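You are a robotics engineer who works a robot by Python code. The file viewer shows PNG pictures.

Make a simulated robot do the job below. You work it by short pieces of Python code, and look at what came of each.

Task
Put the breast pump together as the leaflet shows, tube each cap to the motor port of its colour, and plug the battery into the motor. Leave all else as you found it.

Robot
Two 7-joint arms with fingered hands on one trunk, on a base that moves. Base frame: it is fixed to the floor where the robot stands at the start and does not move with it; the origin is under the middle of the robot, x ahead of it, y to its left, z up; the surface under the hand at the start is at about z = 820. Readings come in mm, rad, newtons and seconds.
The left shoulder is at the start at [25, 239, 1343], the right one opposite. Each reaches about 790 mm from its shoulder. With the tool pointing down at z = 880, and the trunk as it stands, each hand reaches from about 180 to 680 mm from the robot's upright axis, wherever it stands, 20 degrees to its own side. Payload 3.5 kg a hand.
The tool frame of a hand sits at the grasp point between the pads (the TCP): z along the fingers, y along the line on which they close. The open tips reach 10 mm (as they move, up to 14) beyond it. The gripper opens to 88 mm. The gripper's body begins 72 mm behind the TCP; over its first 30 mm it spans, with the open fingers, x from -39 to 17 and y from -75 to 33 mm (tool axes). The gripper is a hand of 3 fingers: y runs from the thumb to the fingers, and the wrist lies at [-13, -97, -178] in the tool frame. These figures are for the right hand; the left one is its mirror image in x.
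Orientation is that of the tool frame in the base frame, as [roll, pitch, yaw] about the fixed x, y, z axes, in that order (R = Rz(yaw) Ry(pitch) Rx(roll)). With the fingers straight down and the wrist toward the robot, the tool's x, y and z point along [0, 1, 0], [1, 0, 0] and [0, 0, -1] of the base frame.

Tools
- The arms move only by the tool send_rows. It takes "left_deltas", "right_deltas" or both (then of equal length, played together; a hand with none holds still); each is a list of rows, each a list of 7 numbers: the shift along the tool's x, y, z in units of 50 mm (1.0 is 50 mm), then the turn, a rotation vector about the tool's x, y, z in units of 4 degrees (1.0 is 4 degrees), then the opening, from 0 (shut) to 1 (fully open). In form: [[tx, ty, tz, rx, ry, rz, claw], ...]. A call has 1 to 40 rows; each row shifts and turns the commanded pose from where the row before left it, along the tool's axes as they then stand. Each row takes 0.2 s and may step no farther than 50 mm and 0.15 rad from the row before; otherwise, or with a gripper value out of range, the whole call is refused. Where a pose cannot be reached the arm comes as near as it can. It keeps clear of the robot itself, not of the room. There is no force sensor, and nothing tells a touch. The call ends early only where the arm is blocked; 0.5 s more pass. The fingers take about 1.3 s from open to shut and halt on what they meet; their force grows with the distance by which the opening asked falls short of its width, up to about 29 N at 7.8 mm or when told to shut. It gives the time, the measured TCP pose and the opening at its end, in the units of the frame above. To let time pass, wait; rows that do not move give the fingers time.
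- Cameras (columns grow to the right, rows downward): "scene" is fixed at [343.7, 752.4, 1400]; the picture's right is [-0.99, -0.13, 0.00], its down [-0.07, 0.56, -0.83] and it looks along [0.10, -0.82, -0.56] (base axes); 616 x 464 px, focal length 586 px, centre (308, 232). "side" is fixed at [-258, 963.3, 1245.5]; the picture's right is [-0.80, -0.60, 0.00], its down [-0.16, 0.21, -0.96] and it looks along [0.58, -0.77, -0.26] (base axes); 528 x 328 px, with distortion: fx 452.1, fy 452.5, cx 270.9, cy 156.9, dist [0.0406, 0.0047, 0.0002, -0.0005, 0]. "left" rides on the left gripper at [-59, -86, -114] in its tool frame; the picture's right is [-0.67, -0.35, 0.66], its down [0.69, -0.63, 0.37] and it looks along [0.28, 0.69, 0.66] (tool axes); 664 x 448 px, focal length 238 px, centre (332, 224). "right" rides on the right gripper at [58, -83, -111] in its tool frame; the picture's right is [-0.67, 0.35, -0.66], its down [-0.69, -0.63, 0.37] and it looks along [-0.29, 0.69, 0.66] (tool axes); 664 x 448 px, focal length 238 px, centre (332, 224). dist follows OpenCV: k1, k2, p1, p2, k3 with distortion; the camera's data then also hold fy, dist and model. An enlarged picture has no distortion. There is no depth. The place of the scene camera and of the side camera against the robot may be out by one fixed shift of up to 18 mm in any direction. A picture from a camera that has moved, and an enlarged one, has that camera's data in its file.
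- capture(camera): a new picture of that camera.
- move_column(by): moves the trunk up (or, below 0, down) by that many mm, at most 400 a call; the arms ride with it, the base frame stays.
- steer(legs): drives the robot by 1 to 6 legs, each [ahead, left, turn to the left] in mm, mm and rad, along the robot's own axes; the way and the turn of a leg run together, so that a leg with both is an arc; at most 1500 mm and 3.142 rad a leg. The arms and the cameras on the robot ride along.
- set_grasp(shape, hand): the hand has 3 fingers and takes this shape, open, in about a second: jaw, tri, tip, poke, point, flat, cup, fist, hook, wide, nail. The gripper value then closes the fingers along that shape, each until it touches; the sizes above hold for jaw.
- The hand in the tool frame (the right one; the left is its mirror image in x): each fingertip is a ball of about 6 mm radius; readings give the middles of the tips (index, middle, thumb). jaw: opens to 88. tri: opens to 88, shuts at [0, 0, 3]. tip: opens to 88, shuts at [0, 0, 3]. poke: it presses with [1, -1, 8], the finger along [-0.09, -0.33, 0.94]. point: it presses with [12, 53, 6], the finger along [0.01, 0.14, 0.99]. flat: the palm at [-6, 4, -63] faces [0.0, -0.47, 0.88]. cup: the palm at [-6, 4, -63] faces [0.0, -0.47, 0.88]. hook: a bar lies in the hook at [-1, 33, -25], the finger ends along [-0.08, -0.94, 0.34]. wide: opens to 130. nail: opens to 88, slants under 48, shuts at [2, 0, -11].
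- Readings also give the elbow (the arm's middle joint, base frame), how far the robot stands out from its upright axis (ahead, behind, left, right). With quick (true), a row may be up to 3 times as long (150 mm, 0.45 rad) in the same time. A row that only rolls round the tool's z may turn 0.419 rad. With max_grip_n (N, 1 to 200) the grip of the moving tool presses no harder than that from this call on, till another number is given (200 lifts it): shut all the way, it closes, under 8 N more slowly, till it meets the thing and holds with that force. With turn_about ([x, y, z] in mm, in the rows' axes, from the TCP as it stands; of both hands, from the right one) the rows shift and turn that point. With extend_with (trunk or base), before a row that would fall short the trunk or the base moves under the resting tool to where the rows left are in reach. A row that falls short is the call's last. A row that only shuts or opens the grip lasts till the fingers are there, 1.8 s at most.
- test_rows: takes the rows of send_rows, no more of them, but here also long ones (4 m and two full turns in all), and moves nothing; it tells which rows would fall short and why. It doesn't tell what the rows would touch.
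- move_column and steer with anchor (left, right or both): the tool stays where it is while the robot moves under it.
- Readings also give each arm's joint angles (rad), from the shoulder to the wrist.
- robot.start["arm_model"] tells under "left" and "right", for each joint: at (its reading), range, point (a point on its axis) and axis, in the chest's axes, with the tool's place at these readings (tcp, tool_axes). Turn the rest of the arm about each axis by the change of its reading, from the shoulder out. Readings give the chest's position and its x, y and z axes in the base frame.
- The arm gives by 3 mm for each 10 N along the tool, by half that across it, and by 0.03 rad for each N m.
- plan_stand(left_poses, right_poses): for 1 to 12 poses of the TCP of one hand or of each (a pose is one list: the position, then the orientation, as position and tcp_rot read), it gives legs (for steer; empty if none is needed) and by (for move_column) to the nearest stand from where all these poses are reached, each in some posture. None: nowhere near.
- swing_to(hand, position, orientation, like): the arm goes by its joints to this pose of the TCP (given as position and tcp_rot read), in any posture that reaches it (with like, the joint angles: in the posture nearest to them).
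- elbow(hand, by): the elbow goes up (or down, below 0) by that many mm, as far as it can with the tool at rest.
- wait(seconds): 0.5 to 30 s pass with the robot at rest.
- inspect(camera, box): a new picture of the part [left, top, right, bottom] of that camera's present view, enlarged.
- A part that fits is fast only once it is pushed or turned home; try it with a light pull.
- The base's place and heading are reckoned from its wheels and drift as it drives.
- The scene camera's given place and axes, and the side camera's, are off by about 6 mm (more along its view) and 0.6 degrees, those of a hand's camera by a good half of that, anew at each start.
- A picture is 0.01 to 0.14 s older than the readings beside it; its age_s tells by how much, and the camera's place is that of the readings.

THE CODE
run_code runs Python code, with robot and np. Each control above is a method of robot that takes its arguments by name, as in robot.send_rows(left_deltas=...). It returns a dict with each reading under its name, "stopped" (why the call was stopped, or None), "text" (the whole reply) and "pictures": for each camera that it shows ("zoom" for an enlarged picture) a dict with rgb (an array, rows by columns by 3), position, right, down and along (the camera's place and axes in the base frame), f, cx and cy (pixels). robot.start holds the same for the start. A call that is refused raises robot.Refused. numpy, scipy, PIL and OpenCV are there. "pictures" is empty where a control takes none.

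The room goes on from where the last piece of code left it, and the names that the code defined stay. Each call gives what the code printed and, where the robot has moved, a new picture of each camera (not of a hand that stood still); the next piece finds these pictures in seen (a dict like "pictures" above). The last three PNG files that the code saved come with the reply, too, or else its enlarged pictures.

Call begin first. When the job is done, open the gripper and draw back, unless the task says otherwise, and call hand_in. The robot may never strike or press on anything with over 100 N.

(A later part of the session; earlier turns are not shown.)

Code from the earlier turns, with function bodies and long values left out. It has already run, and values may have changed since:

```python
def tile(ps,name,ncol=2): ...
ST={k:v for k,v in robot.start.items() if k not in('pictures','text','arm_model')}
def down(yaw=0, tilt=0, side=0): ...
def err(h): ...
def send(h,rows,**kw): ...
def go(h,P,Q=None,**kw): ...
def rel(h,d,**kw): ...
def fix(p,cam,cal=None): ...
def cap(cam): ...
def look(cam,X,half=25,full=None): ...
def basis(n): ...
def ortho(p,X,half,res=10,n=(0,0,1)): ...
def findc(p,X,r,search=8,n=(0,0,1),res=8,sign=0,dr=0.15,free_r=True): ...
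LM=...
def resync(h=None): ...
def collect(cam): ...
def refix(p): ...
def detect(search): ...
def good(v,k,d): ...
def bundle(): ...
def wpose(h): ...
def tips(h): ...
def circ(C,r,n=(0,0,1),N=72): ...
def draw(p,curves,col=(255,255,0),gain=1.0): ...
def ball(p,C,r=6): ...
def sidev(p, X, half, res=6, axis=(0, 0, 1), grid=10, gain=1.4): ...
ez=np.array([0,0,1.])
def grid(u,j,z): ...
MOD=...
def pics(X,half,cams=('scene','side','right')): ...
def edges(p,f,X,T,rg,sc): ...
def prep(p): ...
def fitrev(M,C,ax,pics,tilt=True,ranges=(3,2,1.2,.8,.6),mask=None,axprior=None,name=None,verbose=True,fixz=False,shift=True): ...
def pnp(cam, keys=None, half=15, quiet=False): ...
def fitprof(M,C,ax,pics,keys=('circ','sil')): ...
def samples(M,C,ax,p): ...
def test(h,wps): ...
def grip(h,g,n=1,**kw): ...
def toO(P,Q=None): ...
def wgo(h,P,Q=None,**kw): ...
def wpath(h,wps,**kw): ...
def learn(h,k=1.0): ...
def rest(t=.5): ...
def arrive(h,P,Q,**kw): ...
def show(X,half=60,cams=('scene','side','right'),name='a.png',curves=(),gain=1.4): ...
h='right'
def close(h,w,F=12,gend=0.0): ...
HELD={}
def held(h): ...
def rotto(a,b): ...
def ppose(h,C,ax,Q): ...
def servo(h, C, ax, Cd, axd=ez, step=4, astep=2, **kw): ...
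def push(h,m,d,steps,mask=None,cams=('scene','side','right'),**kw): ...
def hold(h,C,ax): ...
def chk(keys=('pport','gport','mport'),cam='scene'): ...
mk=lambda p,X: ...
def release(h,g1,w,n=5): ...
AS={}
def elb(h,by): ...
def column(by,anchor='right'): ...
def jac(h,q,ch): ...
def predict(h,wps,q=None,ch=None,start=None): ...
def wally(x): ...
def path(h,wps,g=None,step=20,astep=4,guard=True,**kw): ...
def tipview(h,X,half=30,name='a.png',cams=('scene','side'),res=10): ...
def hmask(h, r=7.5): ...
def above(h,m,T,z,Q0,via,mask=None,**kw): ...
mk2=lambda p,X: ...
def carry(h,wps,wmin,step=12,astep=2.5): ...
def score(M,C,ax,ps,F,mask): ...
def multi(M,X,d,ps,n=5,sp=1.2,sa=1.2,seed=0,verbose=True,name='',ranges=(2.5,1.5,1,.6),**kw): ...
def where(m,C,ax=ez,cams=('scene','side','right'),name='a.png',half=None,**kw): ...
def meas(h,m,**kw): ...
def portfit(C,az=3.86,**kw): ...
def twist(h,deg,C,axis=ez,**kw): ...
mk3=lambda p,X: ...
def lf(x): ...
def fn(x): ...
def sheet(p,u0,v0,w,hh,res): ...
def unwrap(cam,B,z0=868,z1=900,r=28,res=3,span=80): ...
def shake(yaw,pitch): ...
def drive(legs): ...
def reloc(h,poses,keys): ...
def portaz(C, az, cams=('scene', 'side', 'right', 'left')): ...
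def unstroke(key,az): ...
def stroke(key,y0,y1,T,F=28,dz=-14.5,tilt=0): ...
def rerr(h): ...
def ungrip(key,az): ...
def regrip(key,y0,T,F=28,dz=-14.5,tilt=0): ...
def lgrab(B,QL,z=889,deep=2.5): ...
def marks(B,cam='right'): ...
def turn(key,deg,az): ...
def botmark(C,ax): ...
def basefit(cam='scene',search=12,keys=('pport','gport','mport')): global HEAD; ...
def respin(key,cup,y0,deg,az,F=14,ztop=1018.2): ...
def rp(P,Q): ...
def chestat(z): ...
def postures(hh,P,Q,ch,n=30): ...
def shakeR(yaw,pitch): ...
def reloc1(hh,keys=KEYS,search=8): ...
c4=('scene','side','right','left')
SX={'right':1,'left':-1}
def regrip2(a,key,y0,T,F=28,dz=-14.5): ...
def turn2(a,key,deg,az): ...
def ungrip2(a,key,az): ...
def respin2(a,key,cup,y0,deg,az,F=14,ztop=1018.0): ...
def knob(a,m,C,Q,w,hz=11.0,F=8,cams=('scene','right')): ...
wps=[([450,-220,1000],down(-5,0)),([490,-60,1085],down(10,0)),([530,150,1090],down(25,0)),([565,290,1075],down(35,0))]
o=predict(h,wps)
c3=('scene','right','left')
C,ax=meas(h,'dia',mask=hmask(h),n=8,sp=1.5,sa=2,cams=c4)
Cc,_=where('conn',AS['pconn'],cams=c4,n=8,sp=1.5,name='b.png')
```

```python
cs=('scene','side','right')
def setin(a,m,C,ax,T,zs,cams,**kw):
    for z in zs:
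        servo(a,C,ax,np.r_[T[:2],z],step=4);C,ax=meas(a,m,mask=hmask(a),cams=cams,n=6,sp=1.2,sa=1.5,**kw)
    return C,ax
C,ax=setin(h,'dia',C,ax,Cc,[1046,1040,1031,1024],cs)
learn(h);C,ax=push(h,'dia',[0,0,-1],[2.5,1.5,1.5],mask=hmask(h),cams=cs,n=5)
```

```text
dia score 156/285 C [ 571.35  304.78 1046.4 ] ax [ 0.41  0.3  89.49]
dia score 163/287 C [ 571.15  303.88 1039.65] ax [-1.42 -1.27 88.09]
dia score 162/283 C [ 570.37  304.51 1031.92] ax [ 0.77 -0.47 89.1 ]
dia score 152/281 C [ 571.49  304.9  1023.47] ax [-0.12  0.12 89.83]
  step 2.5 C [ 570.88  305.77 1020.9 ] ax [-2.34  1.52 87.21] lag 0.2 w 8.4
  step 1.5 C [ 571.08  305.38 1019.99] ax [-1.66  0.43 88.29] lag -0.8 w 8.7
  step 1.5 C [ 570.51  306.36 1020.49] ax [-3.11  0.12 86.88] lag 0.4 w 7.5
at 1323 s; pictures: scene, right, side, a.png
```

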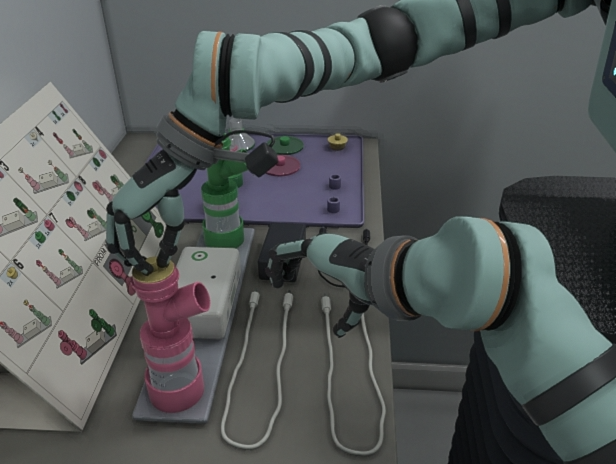

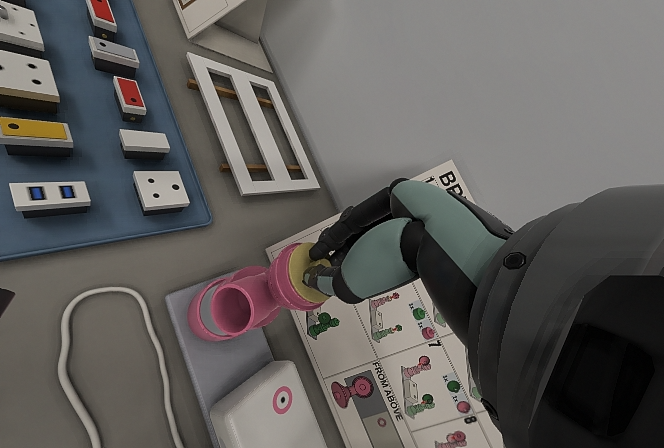

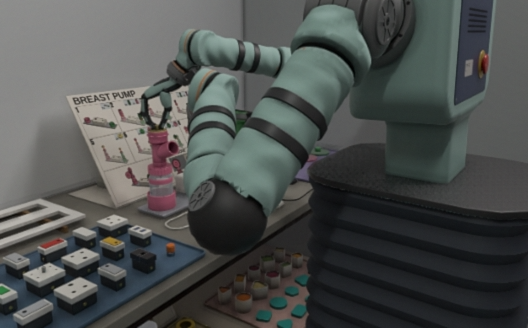

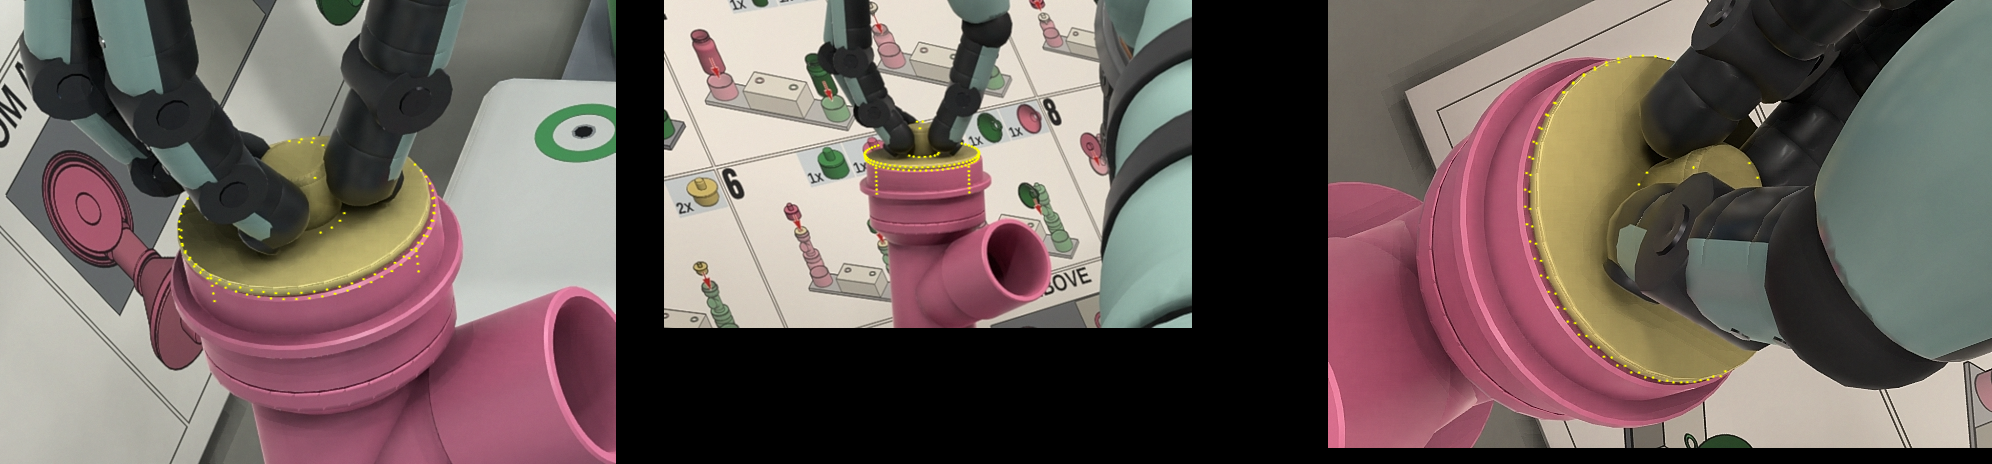

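```python
C,ax=push(h,'dia',[0,0,-1],[2,2],mask=hmask(h),cams=cs,n=5,tilt=False)
C,ax=push(h,'dia',[0,0,1],[5,4],mask=hmask(h),cams=cs,n=8,sp=2)
Cc,_=where('conn',AS['pconn'],cams=cs,n=8,sp=1.5,name='b.png')
```

```text
step 2 C [ 569.93  306.47 1020.44] ax [-3.29  0.06 86.71] lag 3.0 w 7.0
  step 2 C [ 570.92  305.02 1020.07] ax [-3.21  0.05 86.79] lag 4.9 w 7.1
  step 5 C [ 571.04  304.29 1020.11] ax [ 0.73 -0.82 88.9 ] lag 0.7 w 7.0
  step 4 C [ 570.9   304.55 1022.9 ] ax [-0.59 -0.14 89.4 ] lag 1.2 w 9.3
conn score 212/538 C [ 571.2   304.48 1018.59] ax [ 0.39 -0.34 89.48]
at 1328 s; pictures: scene, right, side, a.png, b.png
```

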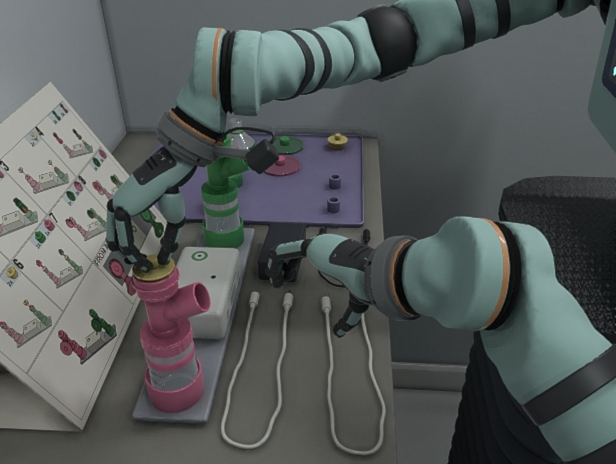

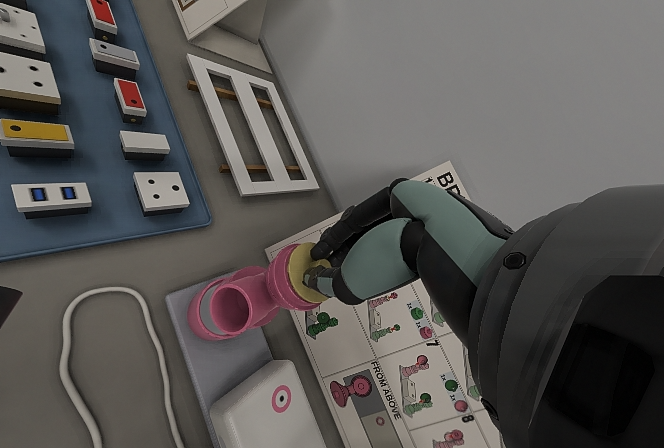

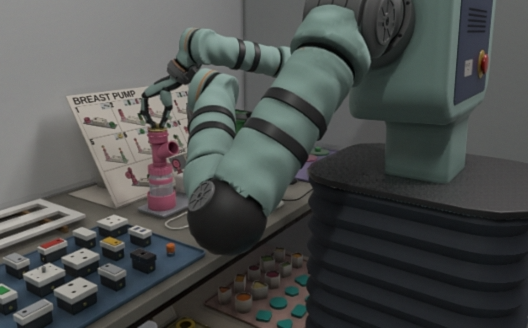

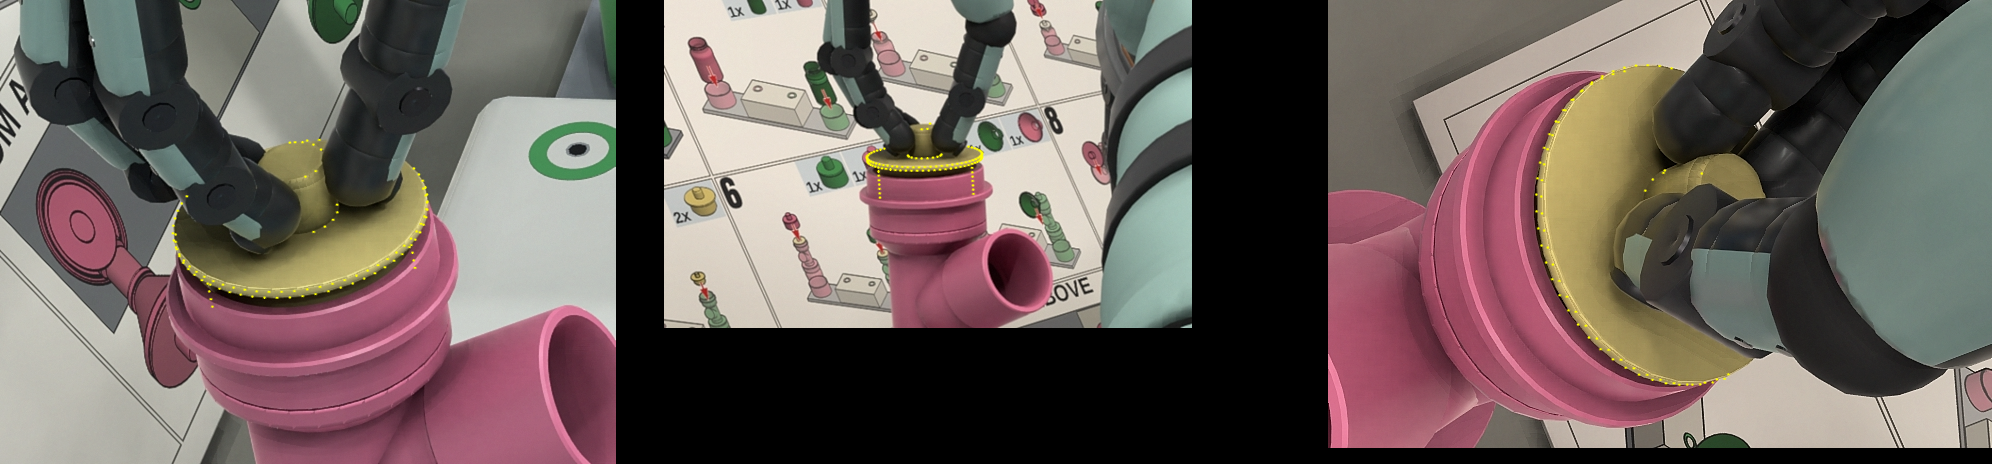

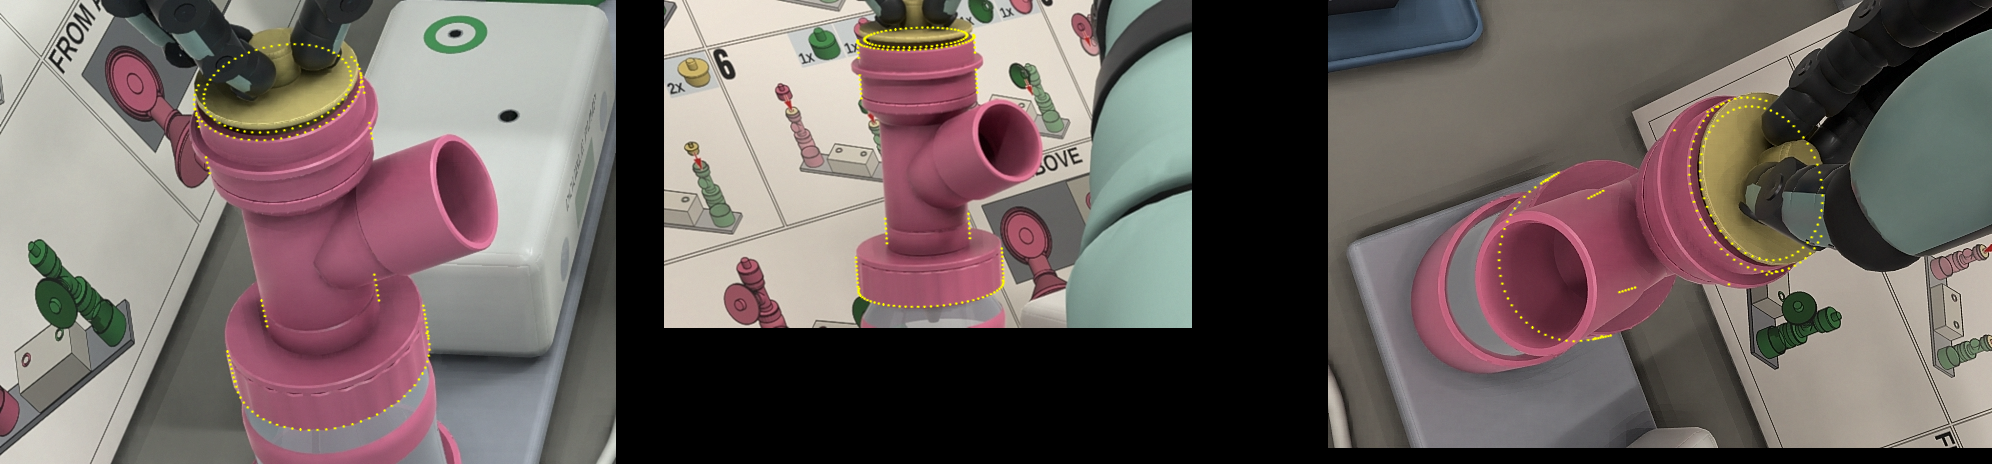

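```python
rel(h,[0,0,-3.2],step=1.5,quiet=True);rest();release(h,.27,12.6,5);rel(h,[0,0,25],step=4,quiet=True);rel(h,[0,0,25],step=10,quiet=True);rest()
AS['pdia'],a=where('dia',np.r_[Cc[:2],1020],cams=cs,n=6,name='b.png')
wb=[([530,150,1090],down(25,0)),([490,-60,1085],down(10,0)),([450,-220,1000],down(-5,0))]
wpath(h,wb,step=22,astep=4);elb(h,-60)
arrive(h,LM['y2']+[0,0,60],down(-15,0),step=15)
C,ax=where('dia',LM['y2'],cams=('scene','right'),tilt=False,mask=hmask(h))
```

```text
right open 22.9
dia score 245/420 C [ 571.71  303.82 1019.7 ] ax [-0.87  0.66 88.91]
right at [ 449.2 -219.8  999.5] err [-0.22  1.75  0.18] [ 0.09 -0.01  0.01] w 22.4 elb [103.5, -365.9, 1185.7]
elbow [97.4, -343.7, 1126.6] [0.033, 1.119, 0.019, 2.103, 1.25, -1.508, 1.073] (array([-0.72,  1.45,  0.48]), array([ 0.26, -0.08,  0.  ]))
right arrived [ 437.26 -396.24  903.1 ] off [-0.62  0.1   0.02] [ 0.2  -0.15  0.28] elb [55.2, -337.8, 1102.1]
dia score 186/269 C [ 438.04 -396.62  842.97] ax [ 0.  0. 90.]
at 1347 s; pictures: scene, right, side, b.png, a.png
```

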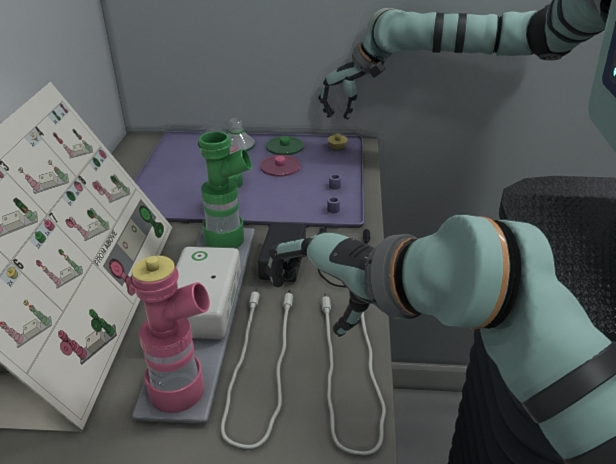

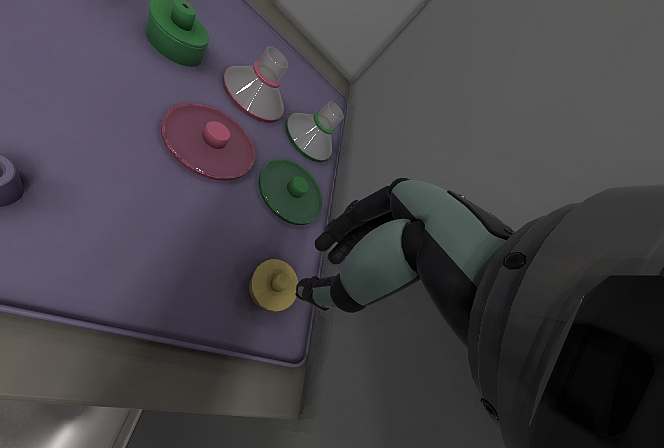

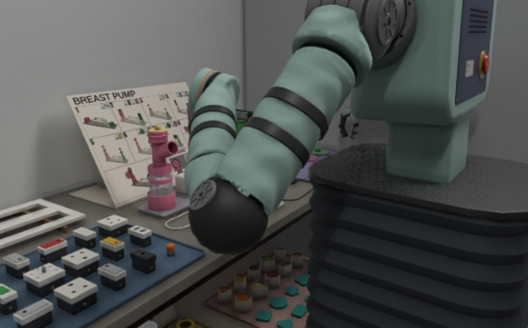

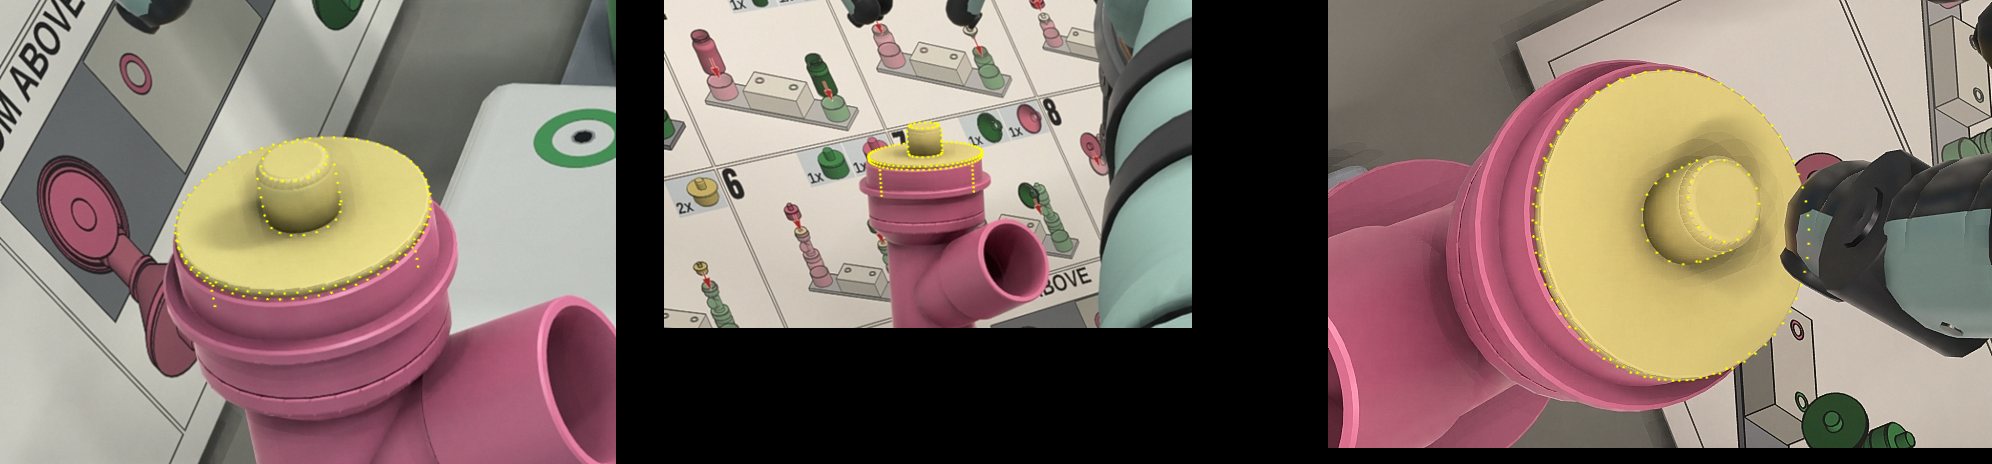

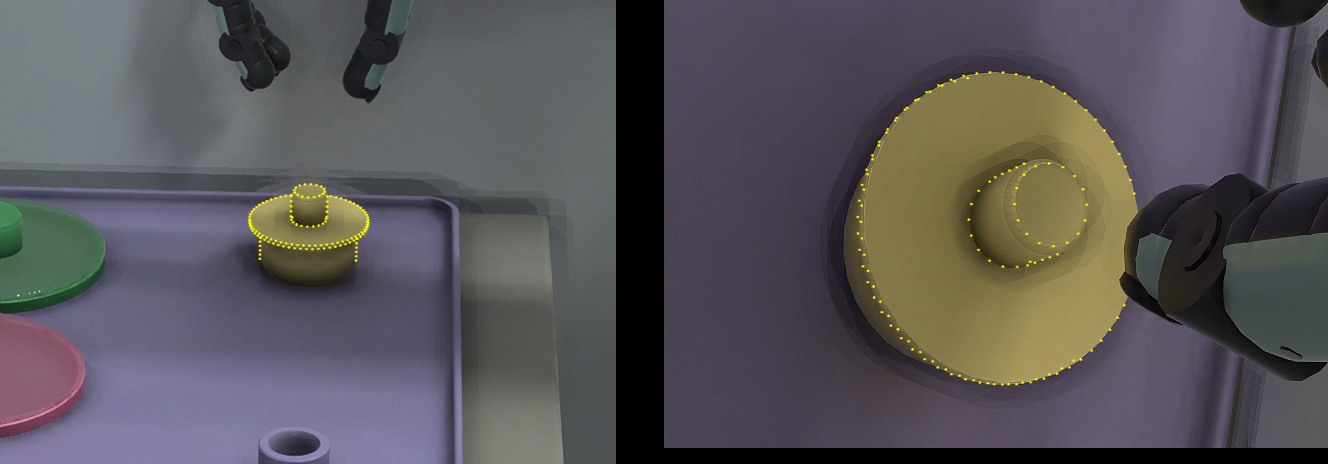

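```python
knob(h,'dia',C,down(-15,0),12.6)
assert 6<ST['right_width']<13
rel(h,[0,0,10],step=3,quiet=True);rel(h,[0,0,40],step=8);rest()
C,ax=meas(h,'dia',mask=hmask(h),n=8,sp=1.5,sa=2,cams=('scene','right'));print(HELD[h])
carry(h,[([460,-250,1000],down(-5,0)),([520,-120,1080],down(5,0)),([585,-30,1078],down(10,0))],4.0,step=18,astep=3)
rest();learn(h)
C,ax=meas(h,'dia',mask=hmask(h),n=8,sp=1.5,sa=2,cams=c3);print(HELD[h])
Cc,_=where('conn',AS['gconn'],cams=c3,n=8,sp=1.5,name='b.png');AS['gconn']=Cc
```

```text
right arrived [ 438.46 -394.54  875.1 ] off [ 0.51  0.5  -0.87] [-0.18 -0.22  0.22] elb [61.0, -325.7, 1086.5]
dia score 174/251 C [ 437.95 -395.57  843.45] ax [ 0.  0. 90.]
right arrived [ 438.36 -396.04  860.2 ] off [ 0.41 -1.   -1.77] [ 0.21  0.33 -0.29] elb [64.5, -324.5, 1084.1]
off [ 0.01  0.3  -0.17]
right closed 10.6 [[4.8, 9.9, 1.2], [-9.6, 11.2, 2.6], [0.5, -7.1, 1.9]]
w 10.6
right at [ 438.7 -396.9  902.9] err [-0.2  -0.7  -0.93] [ 0.2   0.07 -0.17] w 10.2 elb [59.5, -335.9, 1101.5]
dia score 74/175 C [ 440.56 -399.66  892.53] ax [-1.21 -0.38 88.73]
(array([-2.19,  3.57, 10.24]), array([-0.01, -0.03, -1.  ]))
right at [ 461.5 -249.6 1000.7] err [0.71 1.53 0.84] [-0.36 -0.33  0.15] w 10.1 elb [95.7, -346.9, 1130.9]
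right at [ 521.8 -119.3 1079.7] err [ 1.16  1.76 -0.16] [-0.03 -0.06  0.11] w 10.1 elb [215.9, -312.1, 1154.9]
right at [ 587.7  -27.6 1078.5] err [2.16 3.39 0.64] [-0.2   0.14  0.16] w 8.7 elb [295.8, -234.9, 1146.4]
dia score 146/272 C [ 591.12  -32.18 1066.44] ax [ 0.54 -0.77 89.06]
(array([-2.31,  3.63, 11.46]), array([-0.02,  0.  , -1.  ]))
conn score 355/557 C [ 592.42  -13.73 1017.99] ax [-0.02  0.05 89.95]
at 1368 s; pictures: scene, right, side, a.png, b.png
```

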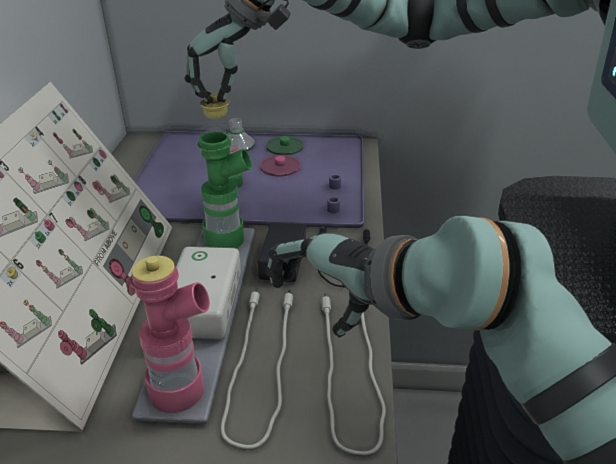

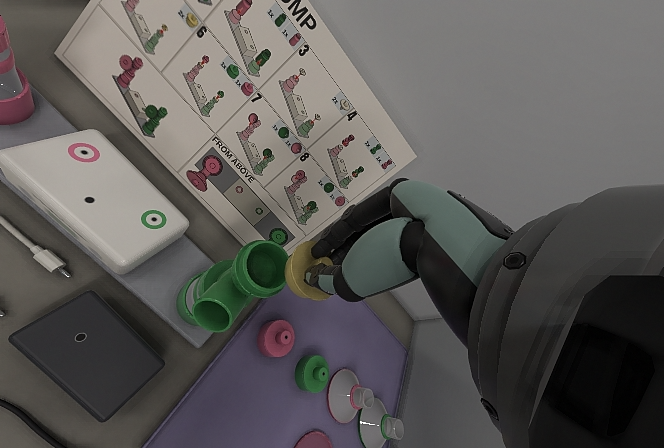

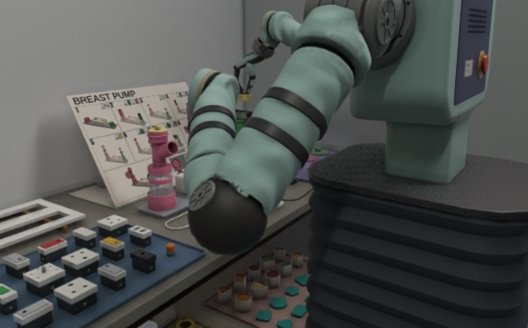

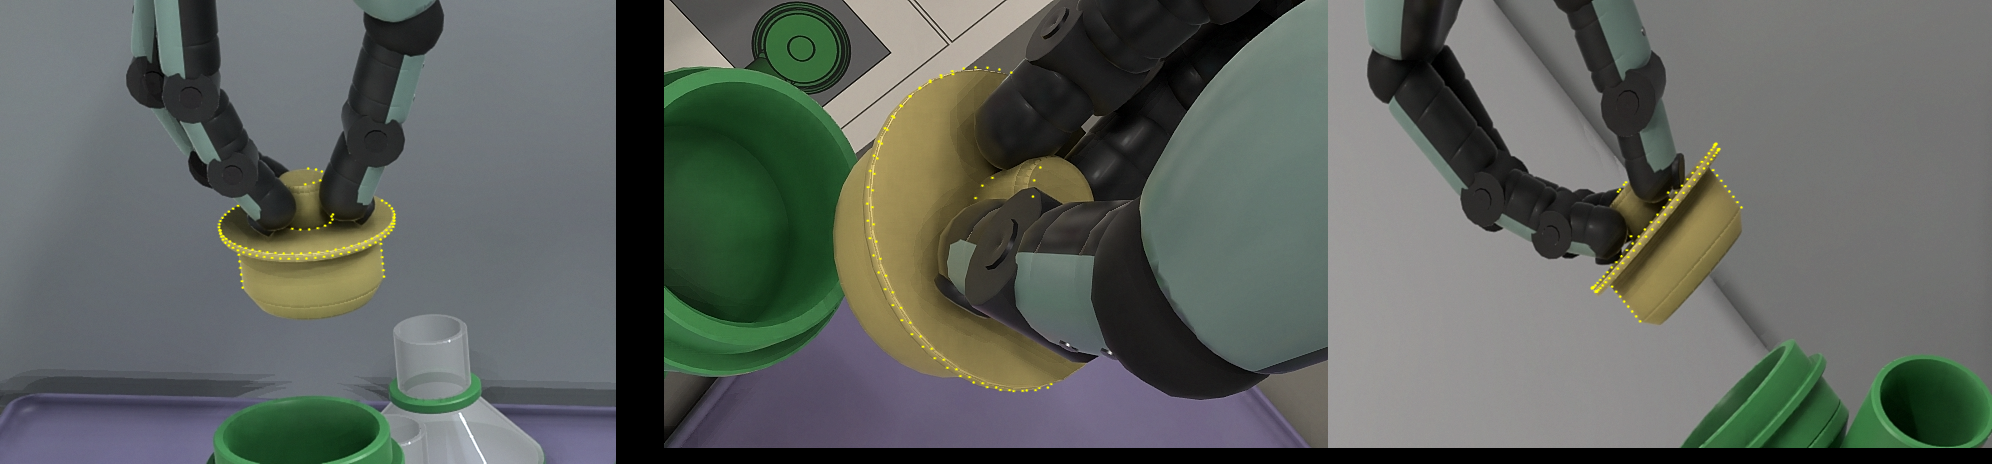

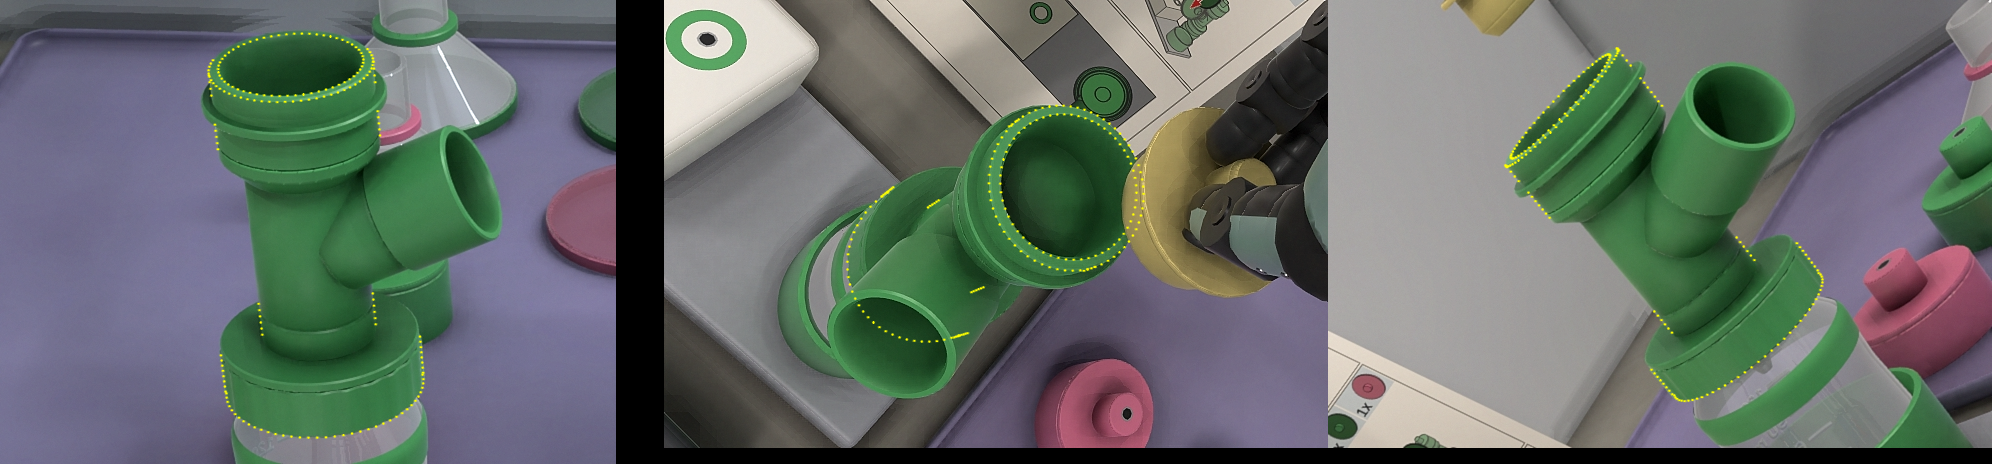

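```python
C,ax=setin(h,'dia',C,ax,Cc,[1046,1040,1031,1024,1021],c3)
servo(h,C,ez,np.r_[Cc[:2],1019.0]);release(h,.27,12.6,5);rel(h,[0,0,25],step=4,quiet=True);rel(h,[0,0,25],step=10,quiet=True);rest()
AS['gdia'],a=where('dia',np.r_[Cc[:2],1020],cams=c3,n=6,name='b.png')
wpath(h,[([600,-110,1070],down(0,0))],step=15);
print(test(h,[(LM['pcap']+[0,0,50],down(-15,0)),(LM['pcap']+[0,0,-30],down(-15,0))]))
```

```text
dia score 159/287 C [ 591.65  -14.12 1045.72] ax [ 0.42  0.72 89.17]
dia score 158/291 C [ 591.97  -13.07 1040.15] ax [-0.03  0.02 89.96]
dia score 156/284 C [ 592.37  -13.47 1031.75] ax [-0.56  0.74 89.07]
dia score 154/290 C [ 592.1   -12.45 1024.25] ax [ 2.11 -0.32 87.86]
dia score 147/295 C [ 591.93  -13.79 1019.7 ] ax [-0.3  -0.68 89.26]
right open 23.5
dia score 240/419 C [ 592.28  -14.85 1019.89] ax [-0.42  0.56 89.3 ]
right at [ 599.8 -110.2 1071.4] err [1.35 0.26 1.44] [-0.1  -0.17  0.05] w 21.6 elb [268.3, -260.7, 1147.8]
every row is in reach
at 1384 s; pictures: scene, right, side, a.png, b.png
```

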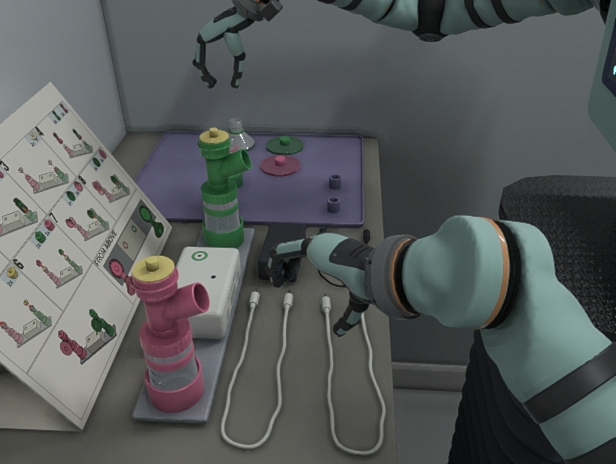

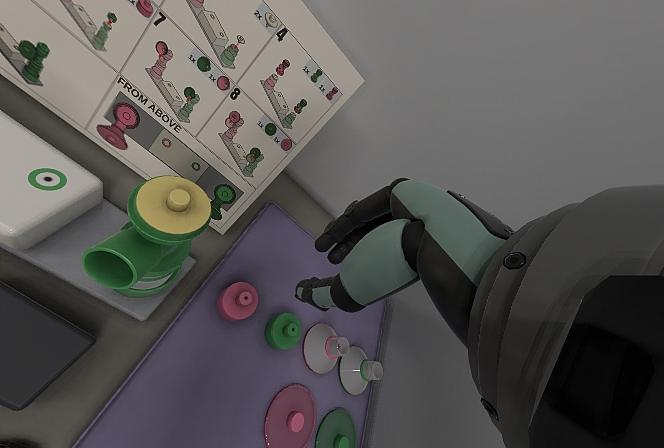

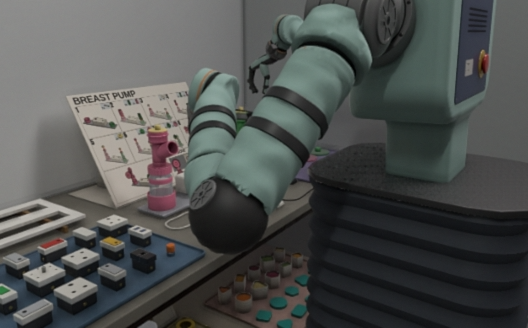

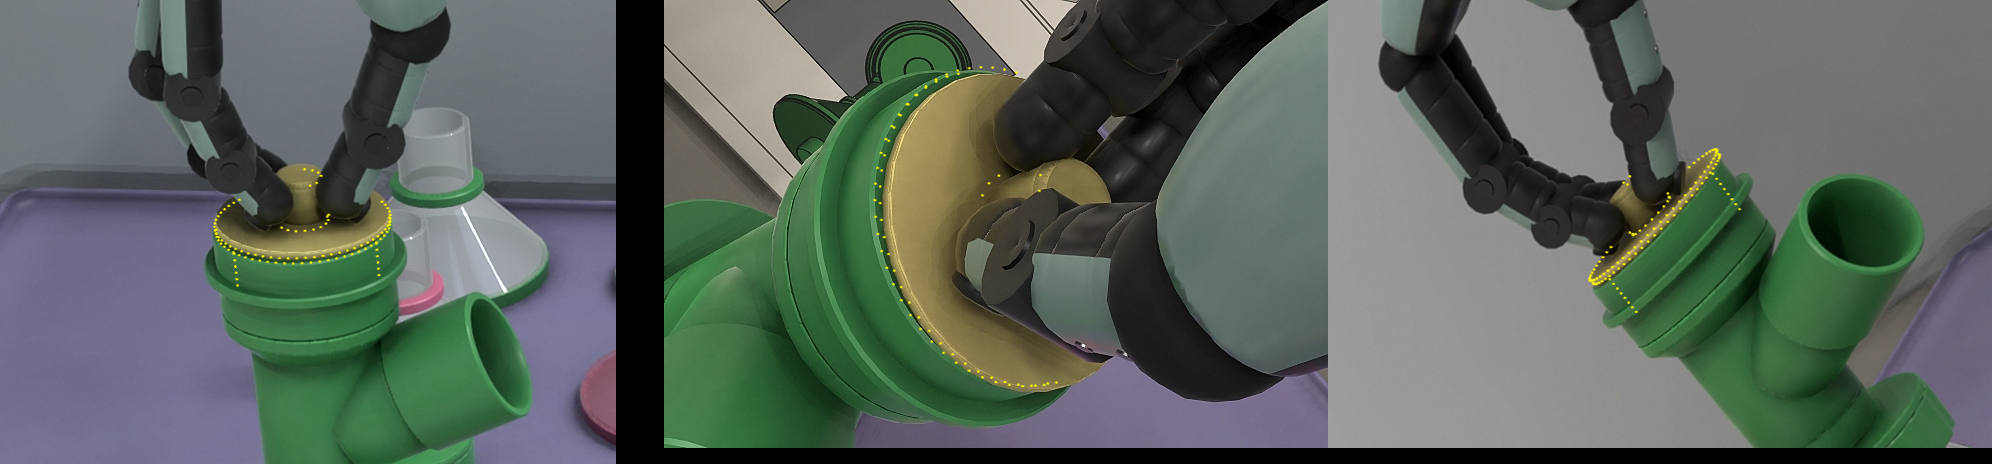

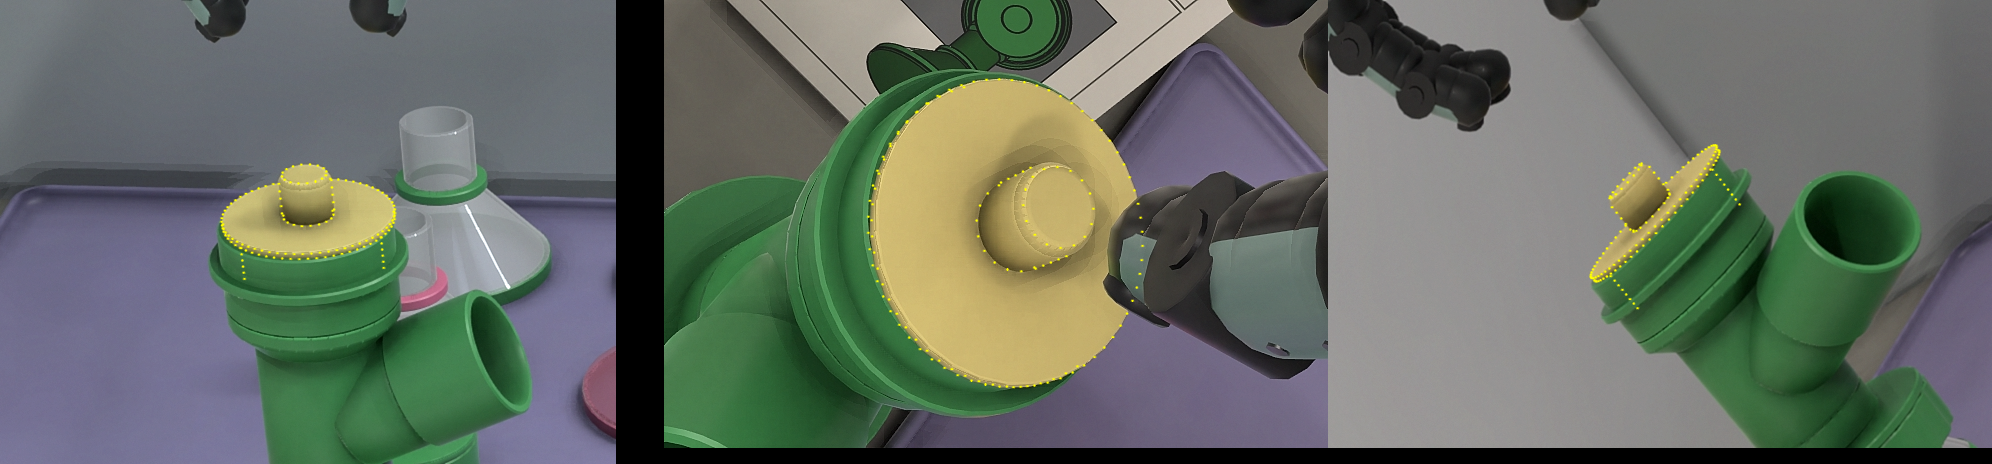

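```python
Qc=down(25,0)
wps=[([620,-150,1040],Qc),(LM['pcap']+[0,0,45],Qc)];print(test(h,wps+[(LM['pcap']+[0,0,-23],Qc)]))
wpath(h,wps[:1],step=15,g=.78);arrive(h,wps[1][0],Qc,step=12)
MOD['cap']=dict(prof=[(-42,25),(-17,25),(-16,24),(-15.9,9),(-.5,9),(0,8.5)],circ=[(0,8.7),(0,2.2),(-16,9),(-16.2,24.6),(-42,25)],sil=[(-40,25,-19,25),(-14,9,-2,9)])
ps=pics(LM['gcap']+[0,0,-20],34,c3)+pics(LM['pcap']+[0,0,-20],34,c3)
tile([sidev(p,X+[0,0,-20],(30,26),8,grid=5) for p,X in zip(ps,[LM['gcap']]*3+[LM['pcap']]*3) if p is not None],'b.png',3)
C,ax=where('cap',LM['pcap'],cams=('right','left'),tilt=False,mask=hmask(h))
```

```text
every row is in reach
right at [ 617.8 -149.6 1039.2] err [-0.7   0.84 -0.76] [ 0.23 -0.15 -0.2 ] w 70.7 elb [264.6, -269.5, 1139.0]
right arrived [ 625.26 -129.36  911.2 ] off [-1.76  0.    0.75] [-0.27  0.04  0.21] elb [260.2, -231.1, 1089.4]
cap score 233/401 C [ 627.78 -129.55  864.35] ax [ 0.  0. 90.]
at 1390 s; pictures: scene, right, side, b.png, a.png
```

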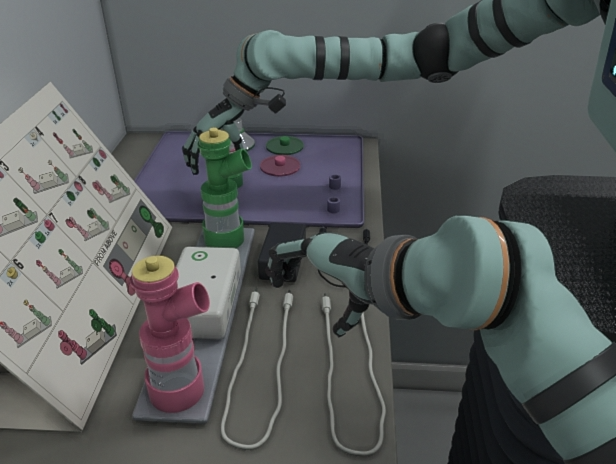

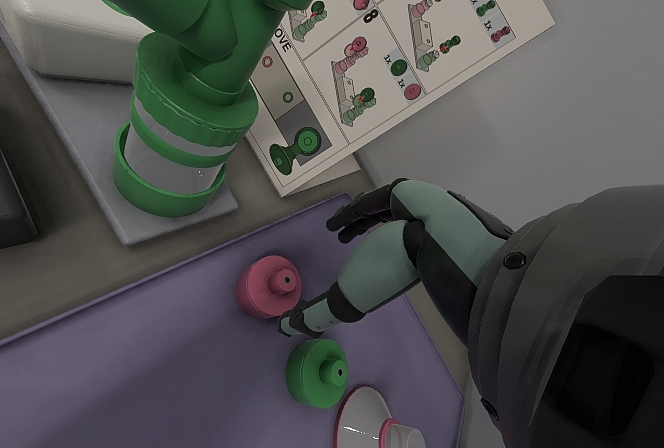

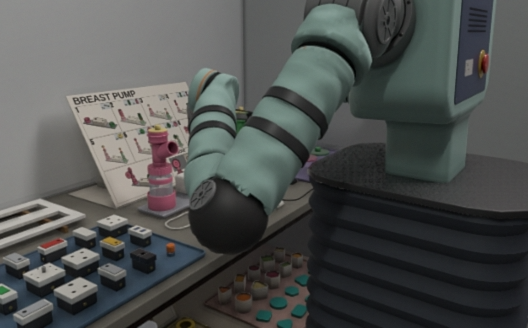

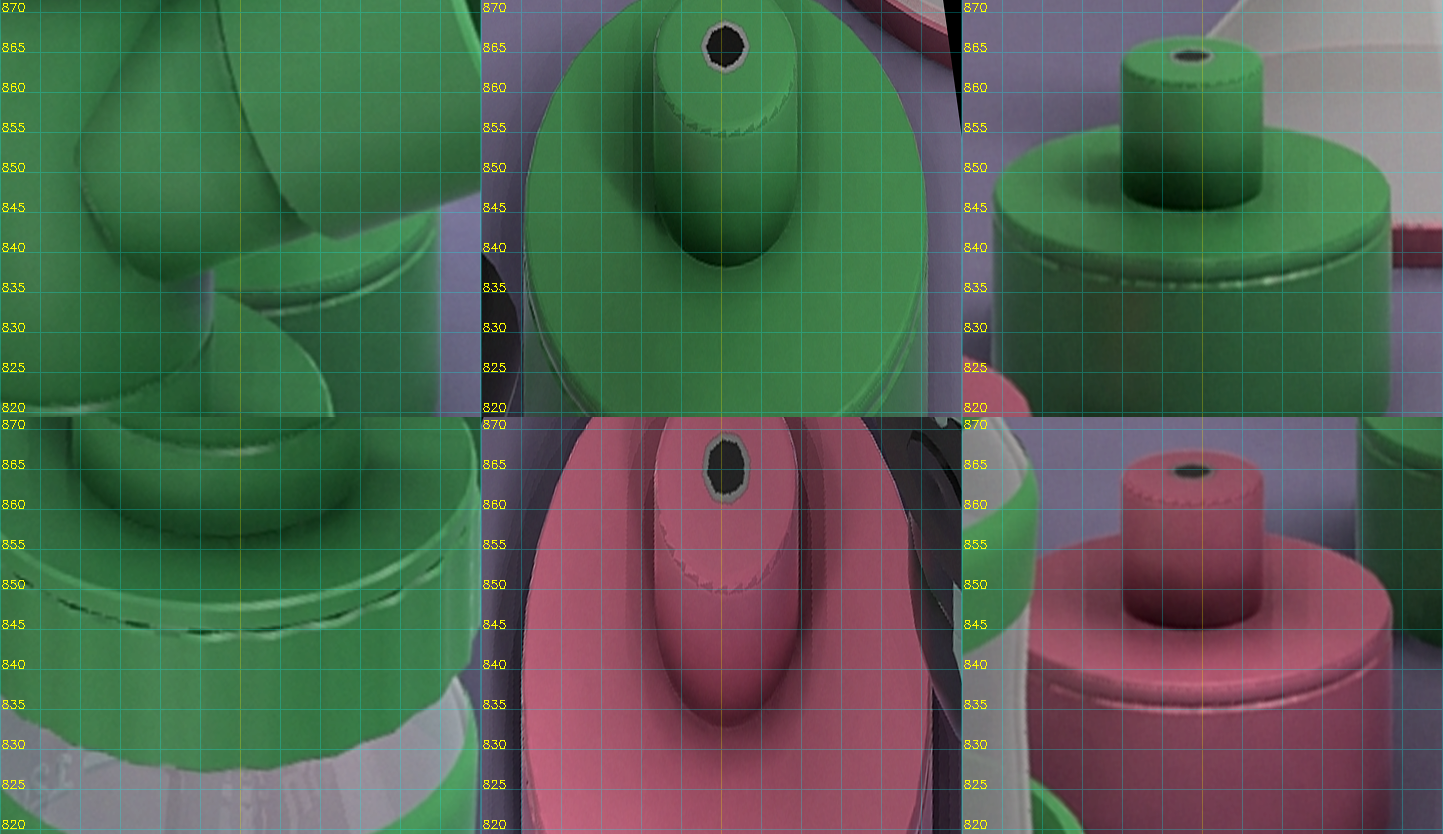

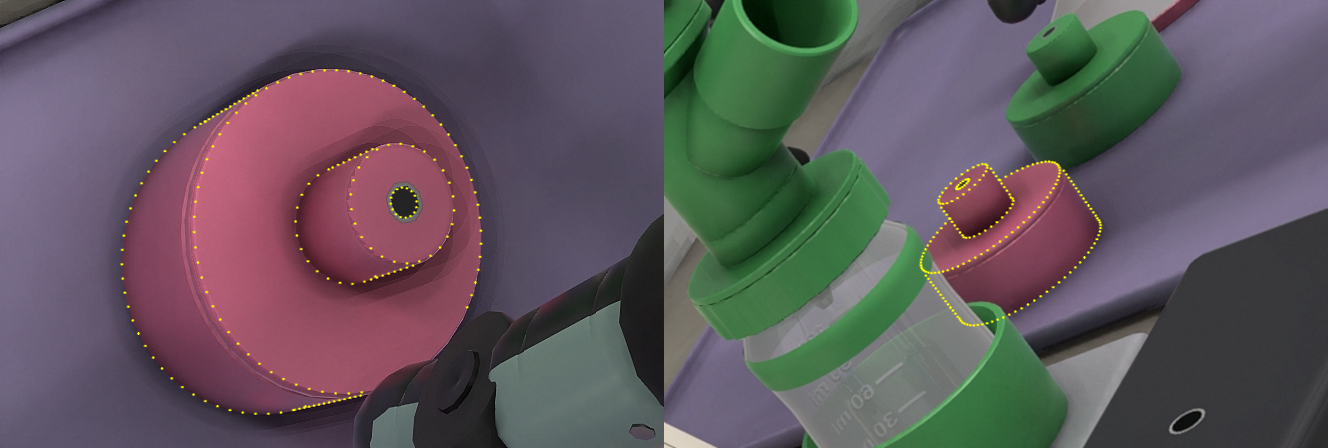

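```python
fitprof(MOD['cap'],C,ax,pics(C+[0,0,-20],34,('right','left')))
def grabcap(C,Q):
    Pg=np.r_[C[:2],842.5]+Q[:,0]*1.5-Q[:,1]*1.0
    arrive(h,Pg+[0,0,36],Q,step=8,g=.76);wgo(h,Pg,Q,step=5,quiet=True);rest();print('off',wpose(h)[0]-Pg)
    close(h,50,24);rest();hold(h,C,ez)
    rel(h,[0,0,10],step=3,quiet=True);rel(h,[0,0,40],step=8);rest()
grabcap(C,Qc)
C,ax=meas(h,'cap',mask=hmask(h),n=8,sp=1.5,sa=2,cams=('right','left'));print(HELD[h])
wps=[([620,-150,1030],Qc),([560,-140,1085],Qc),([510,0,1095],Qc),([530,150,1090],down(28,0)),([565,290,1072],down(35,0))]
print(test(h,wps))
```

```text
circ [0.  8.7] -> [-0.59  9.04] 44 25
   circ [0.  2.2] -> [0.08 2.  ] 27 14
   circ [-16.   9.] -> [-16.    9.5] 29 16
   circ [-16.2  24.6] -> [-16.67  24.81] 99 34
   circ [-42.  25.] -> [-42.12  25.29] 53 30
   sil [-40.  25. -19.  25.] -> [-40.    24.29 -19.    24.29] 44 23
   sil [-14.   9.  -2.   9.] -> [-14.     9.63  -2.     9.63] 27 19
right arrived [ 626.86 -130.06  878.5 ] off [ 0.63 -1.44 -0.  ] [0.17 0.18 0.04] elb [260.8, -221.5, 1083.4]
off [-0.57 -0.84 -1.  ]
right closed 38.1 [[4.6, 26.1, 2.4], [-9.9, 26.2, 2.9], [1.2, -27.7, 3.4]]
right at [ 626.4 -130.7  892.5] err [-0.11 -0.11  0.07] [ 0.04 -0.28  0.18] w 37.8 elb [259.9, -224.7, 1085.7]
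cap score 113/243 C [ 628.39 -130.49  914.27] ax [-0.18  0.49 89.48]
(array([ -0.95,   2.51, -21.97]), array([ 0.01,  0.01, -1.  ]))
every row is in reach
at 1402 s; pictures: scene, right, side, a.png
```

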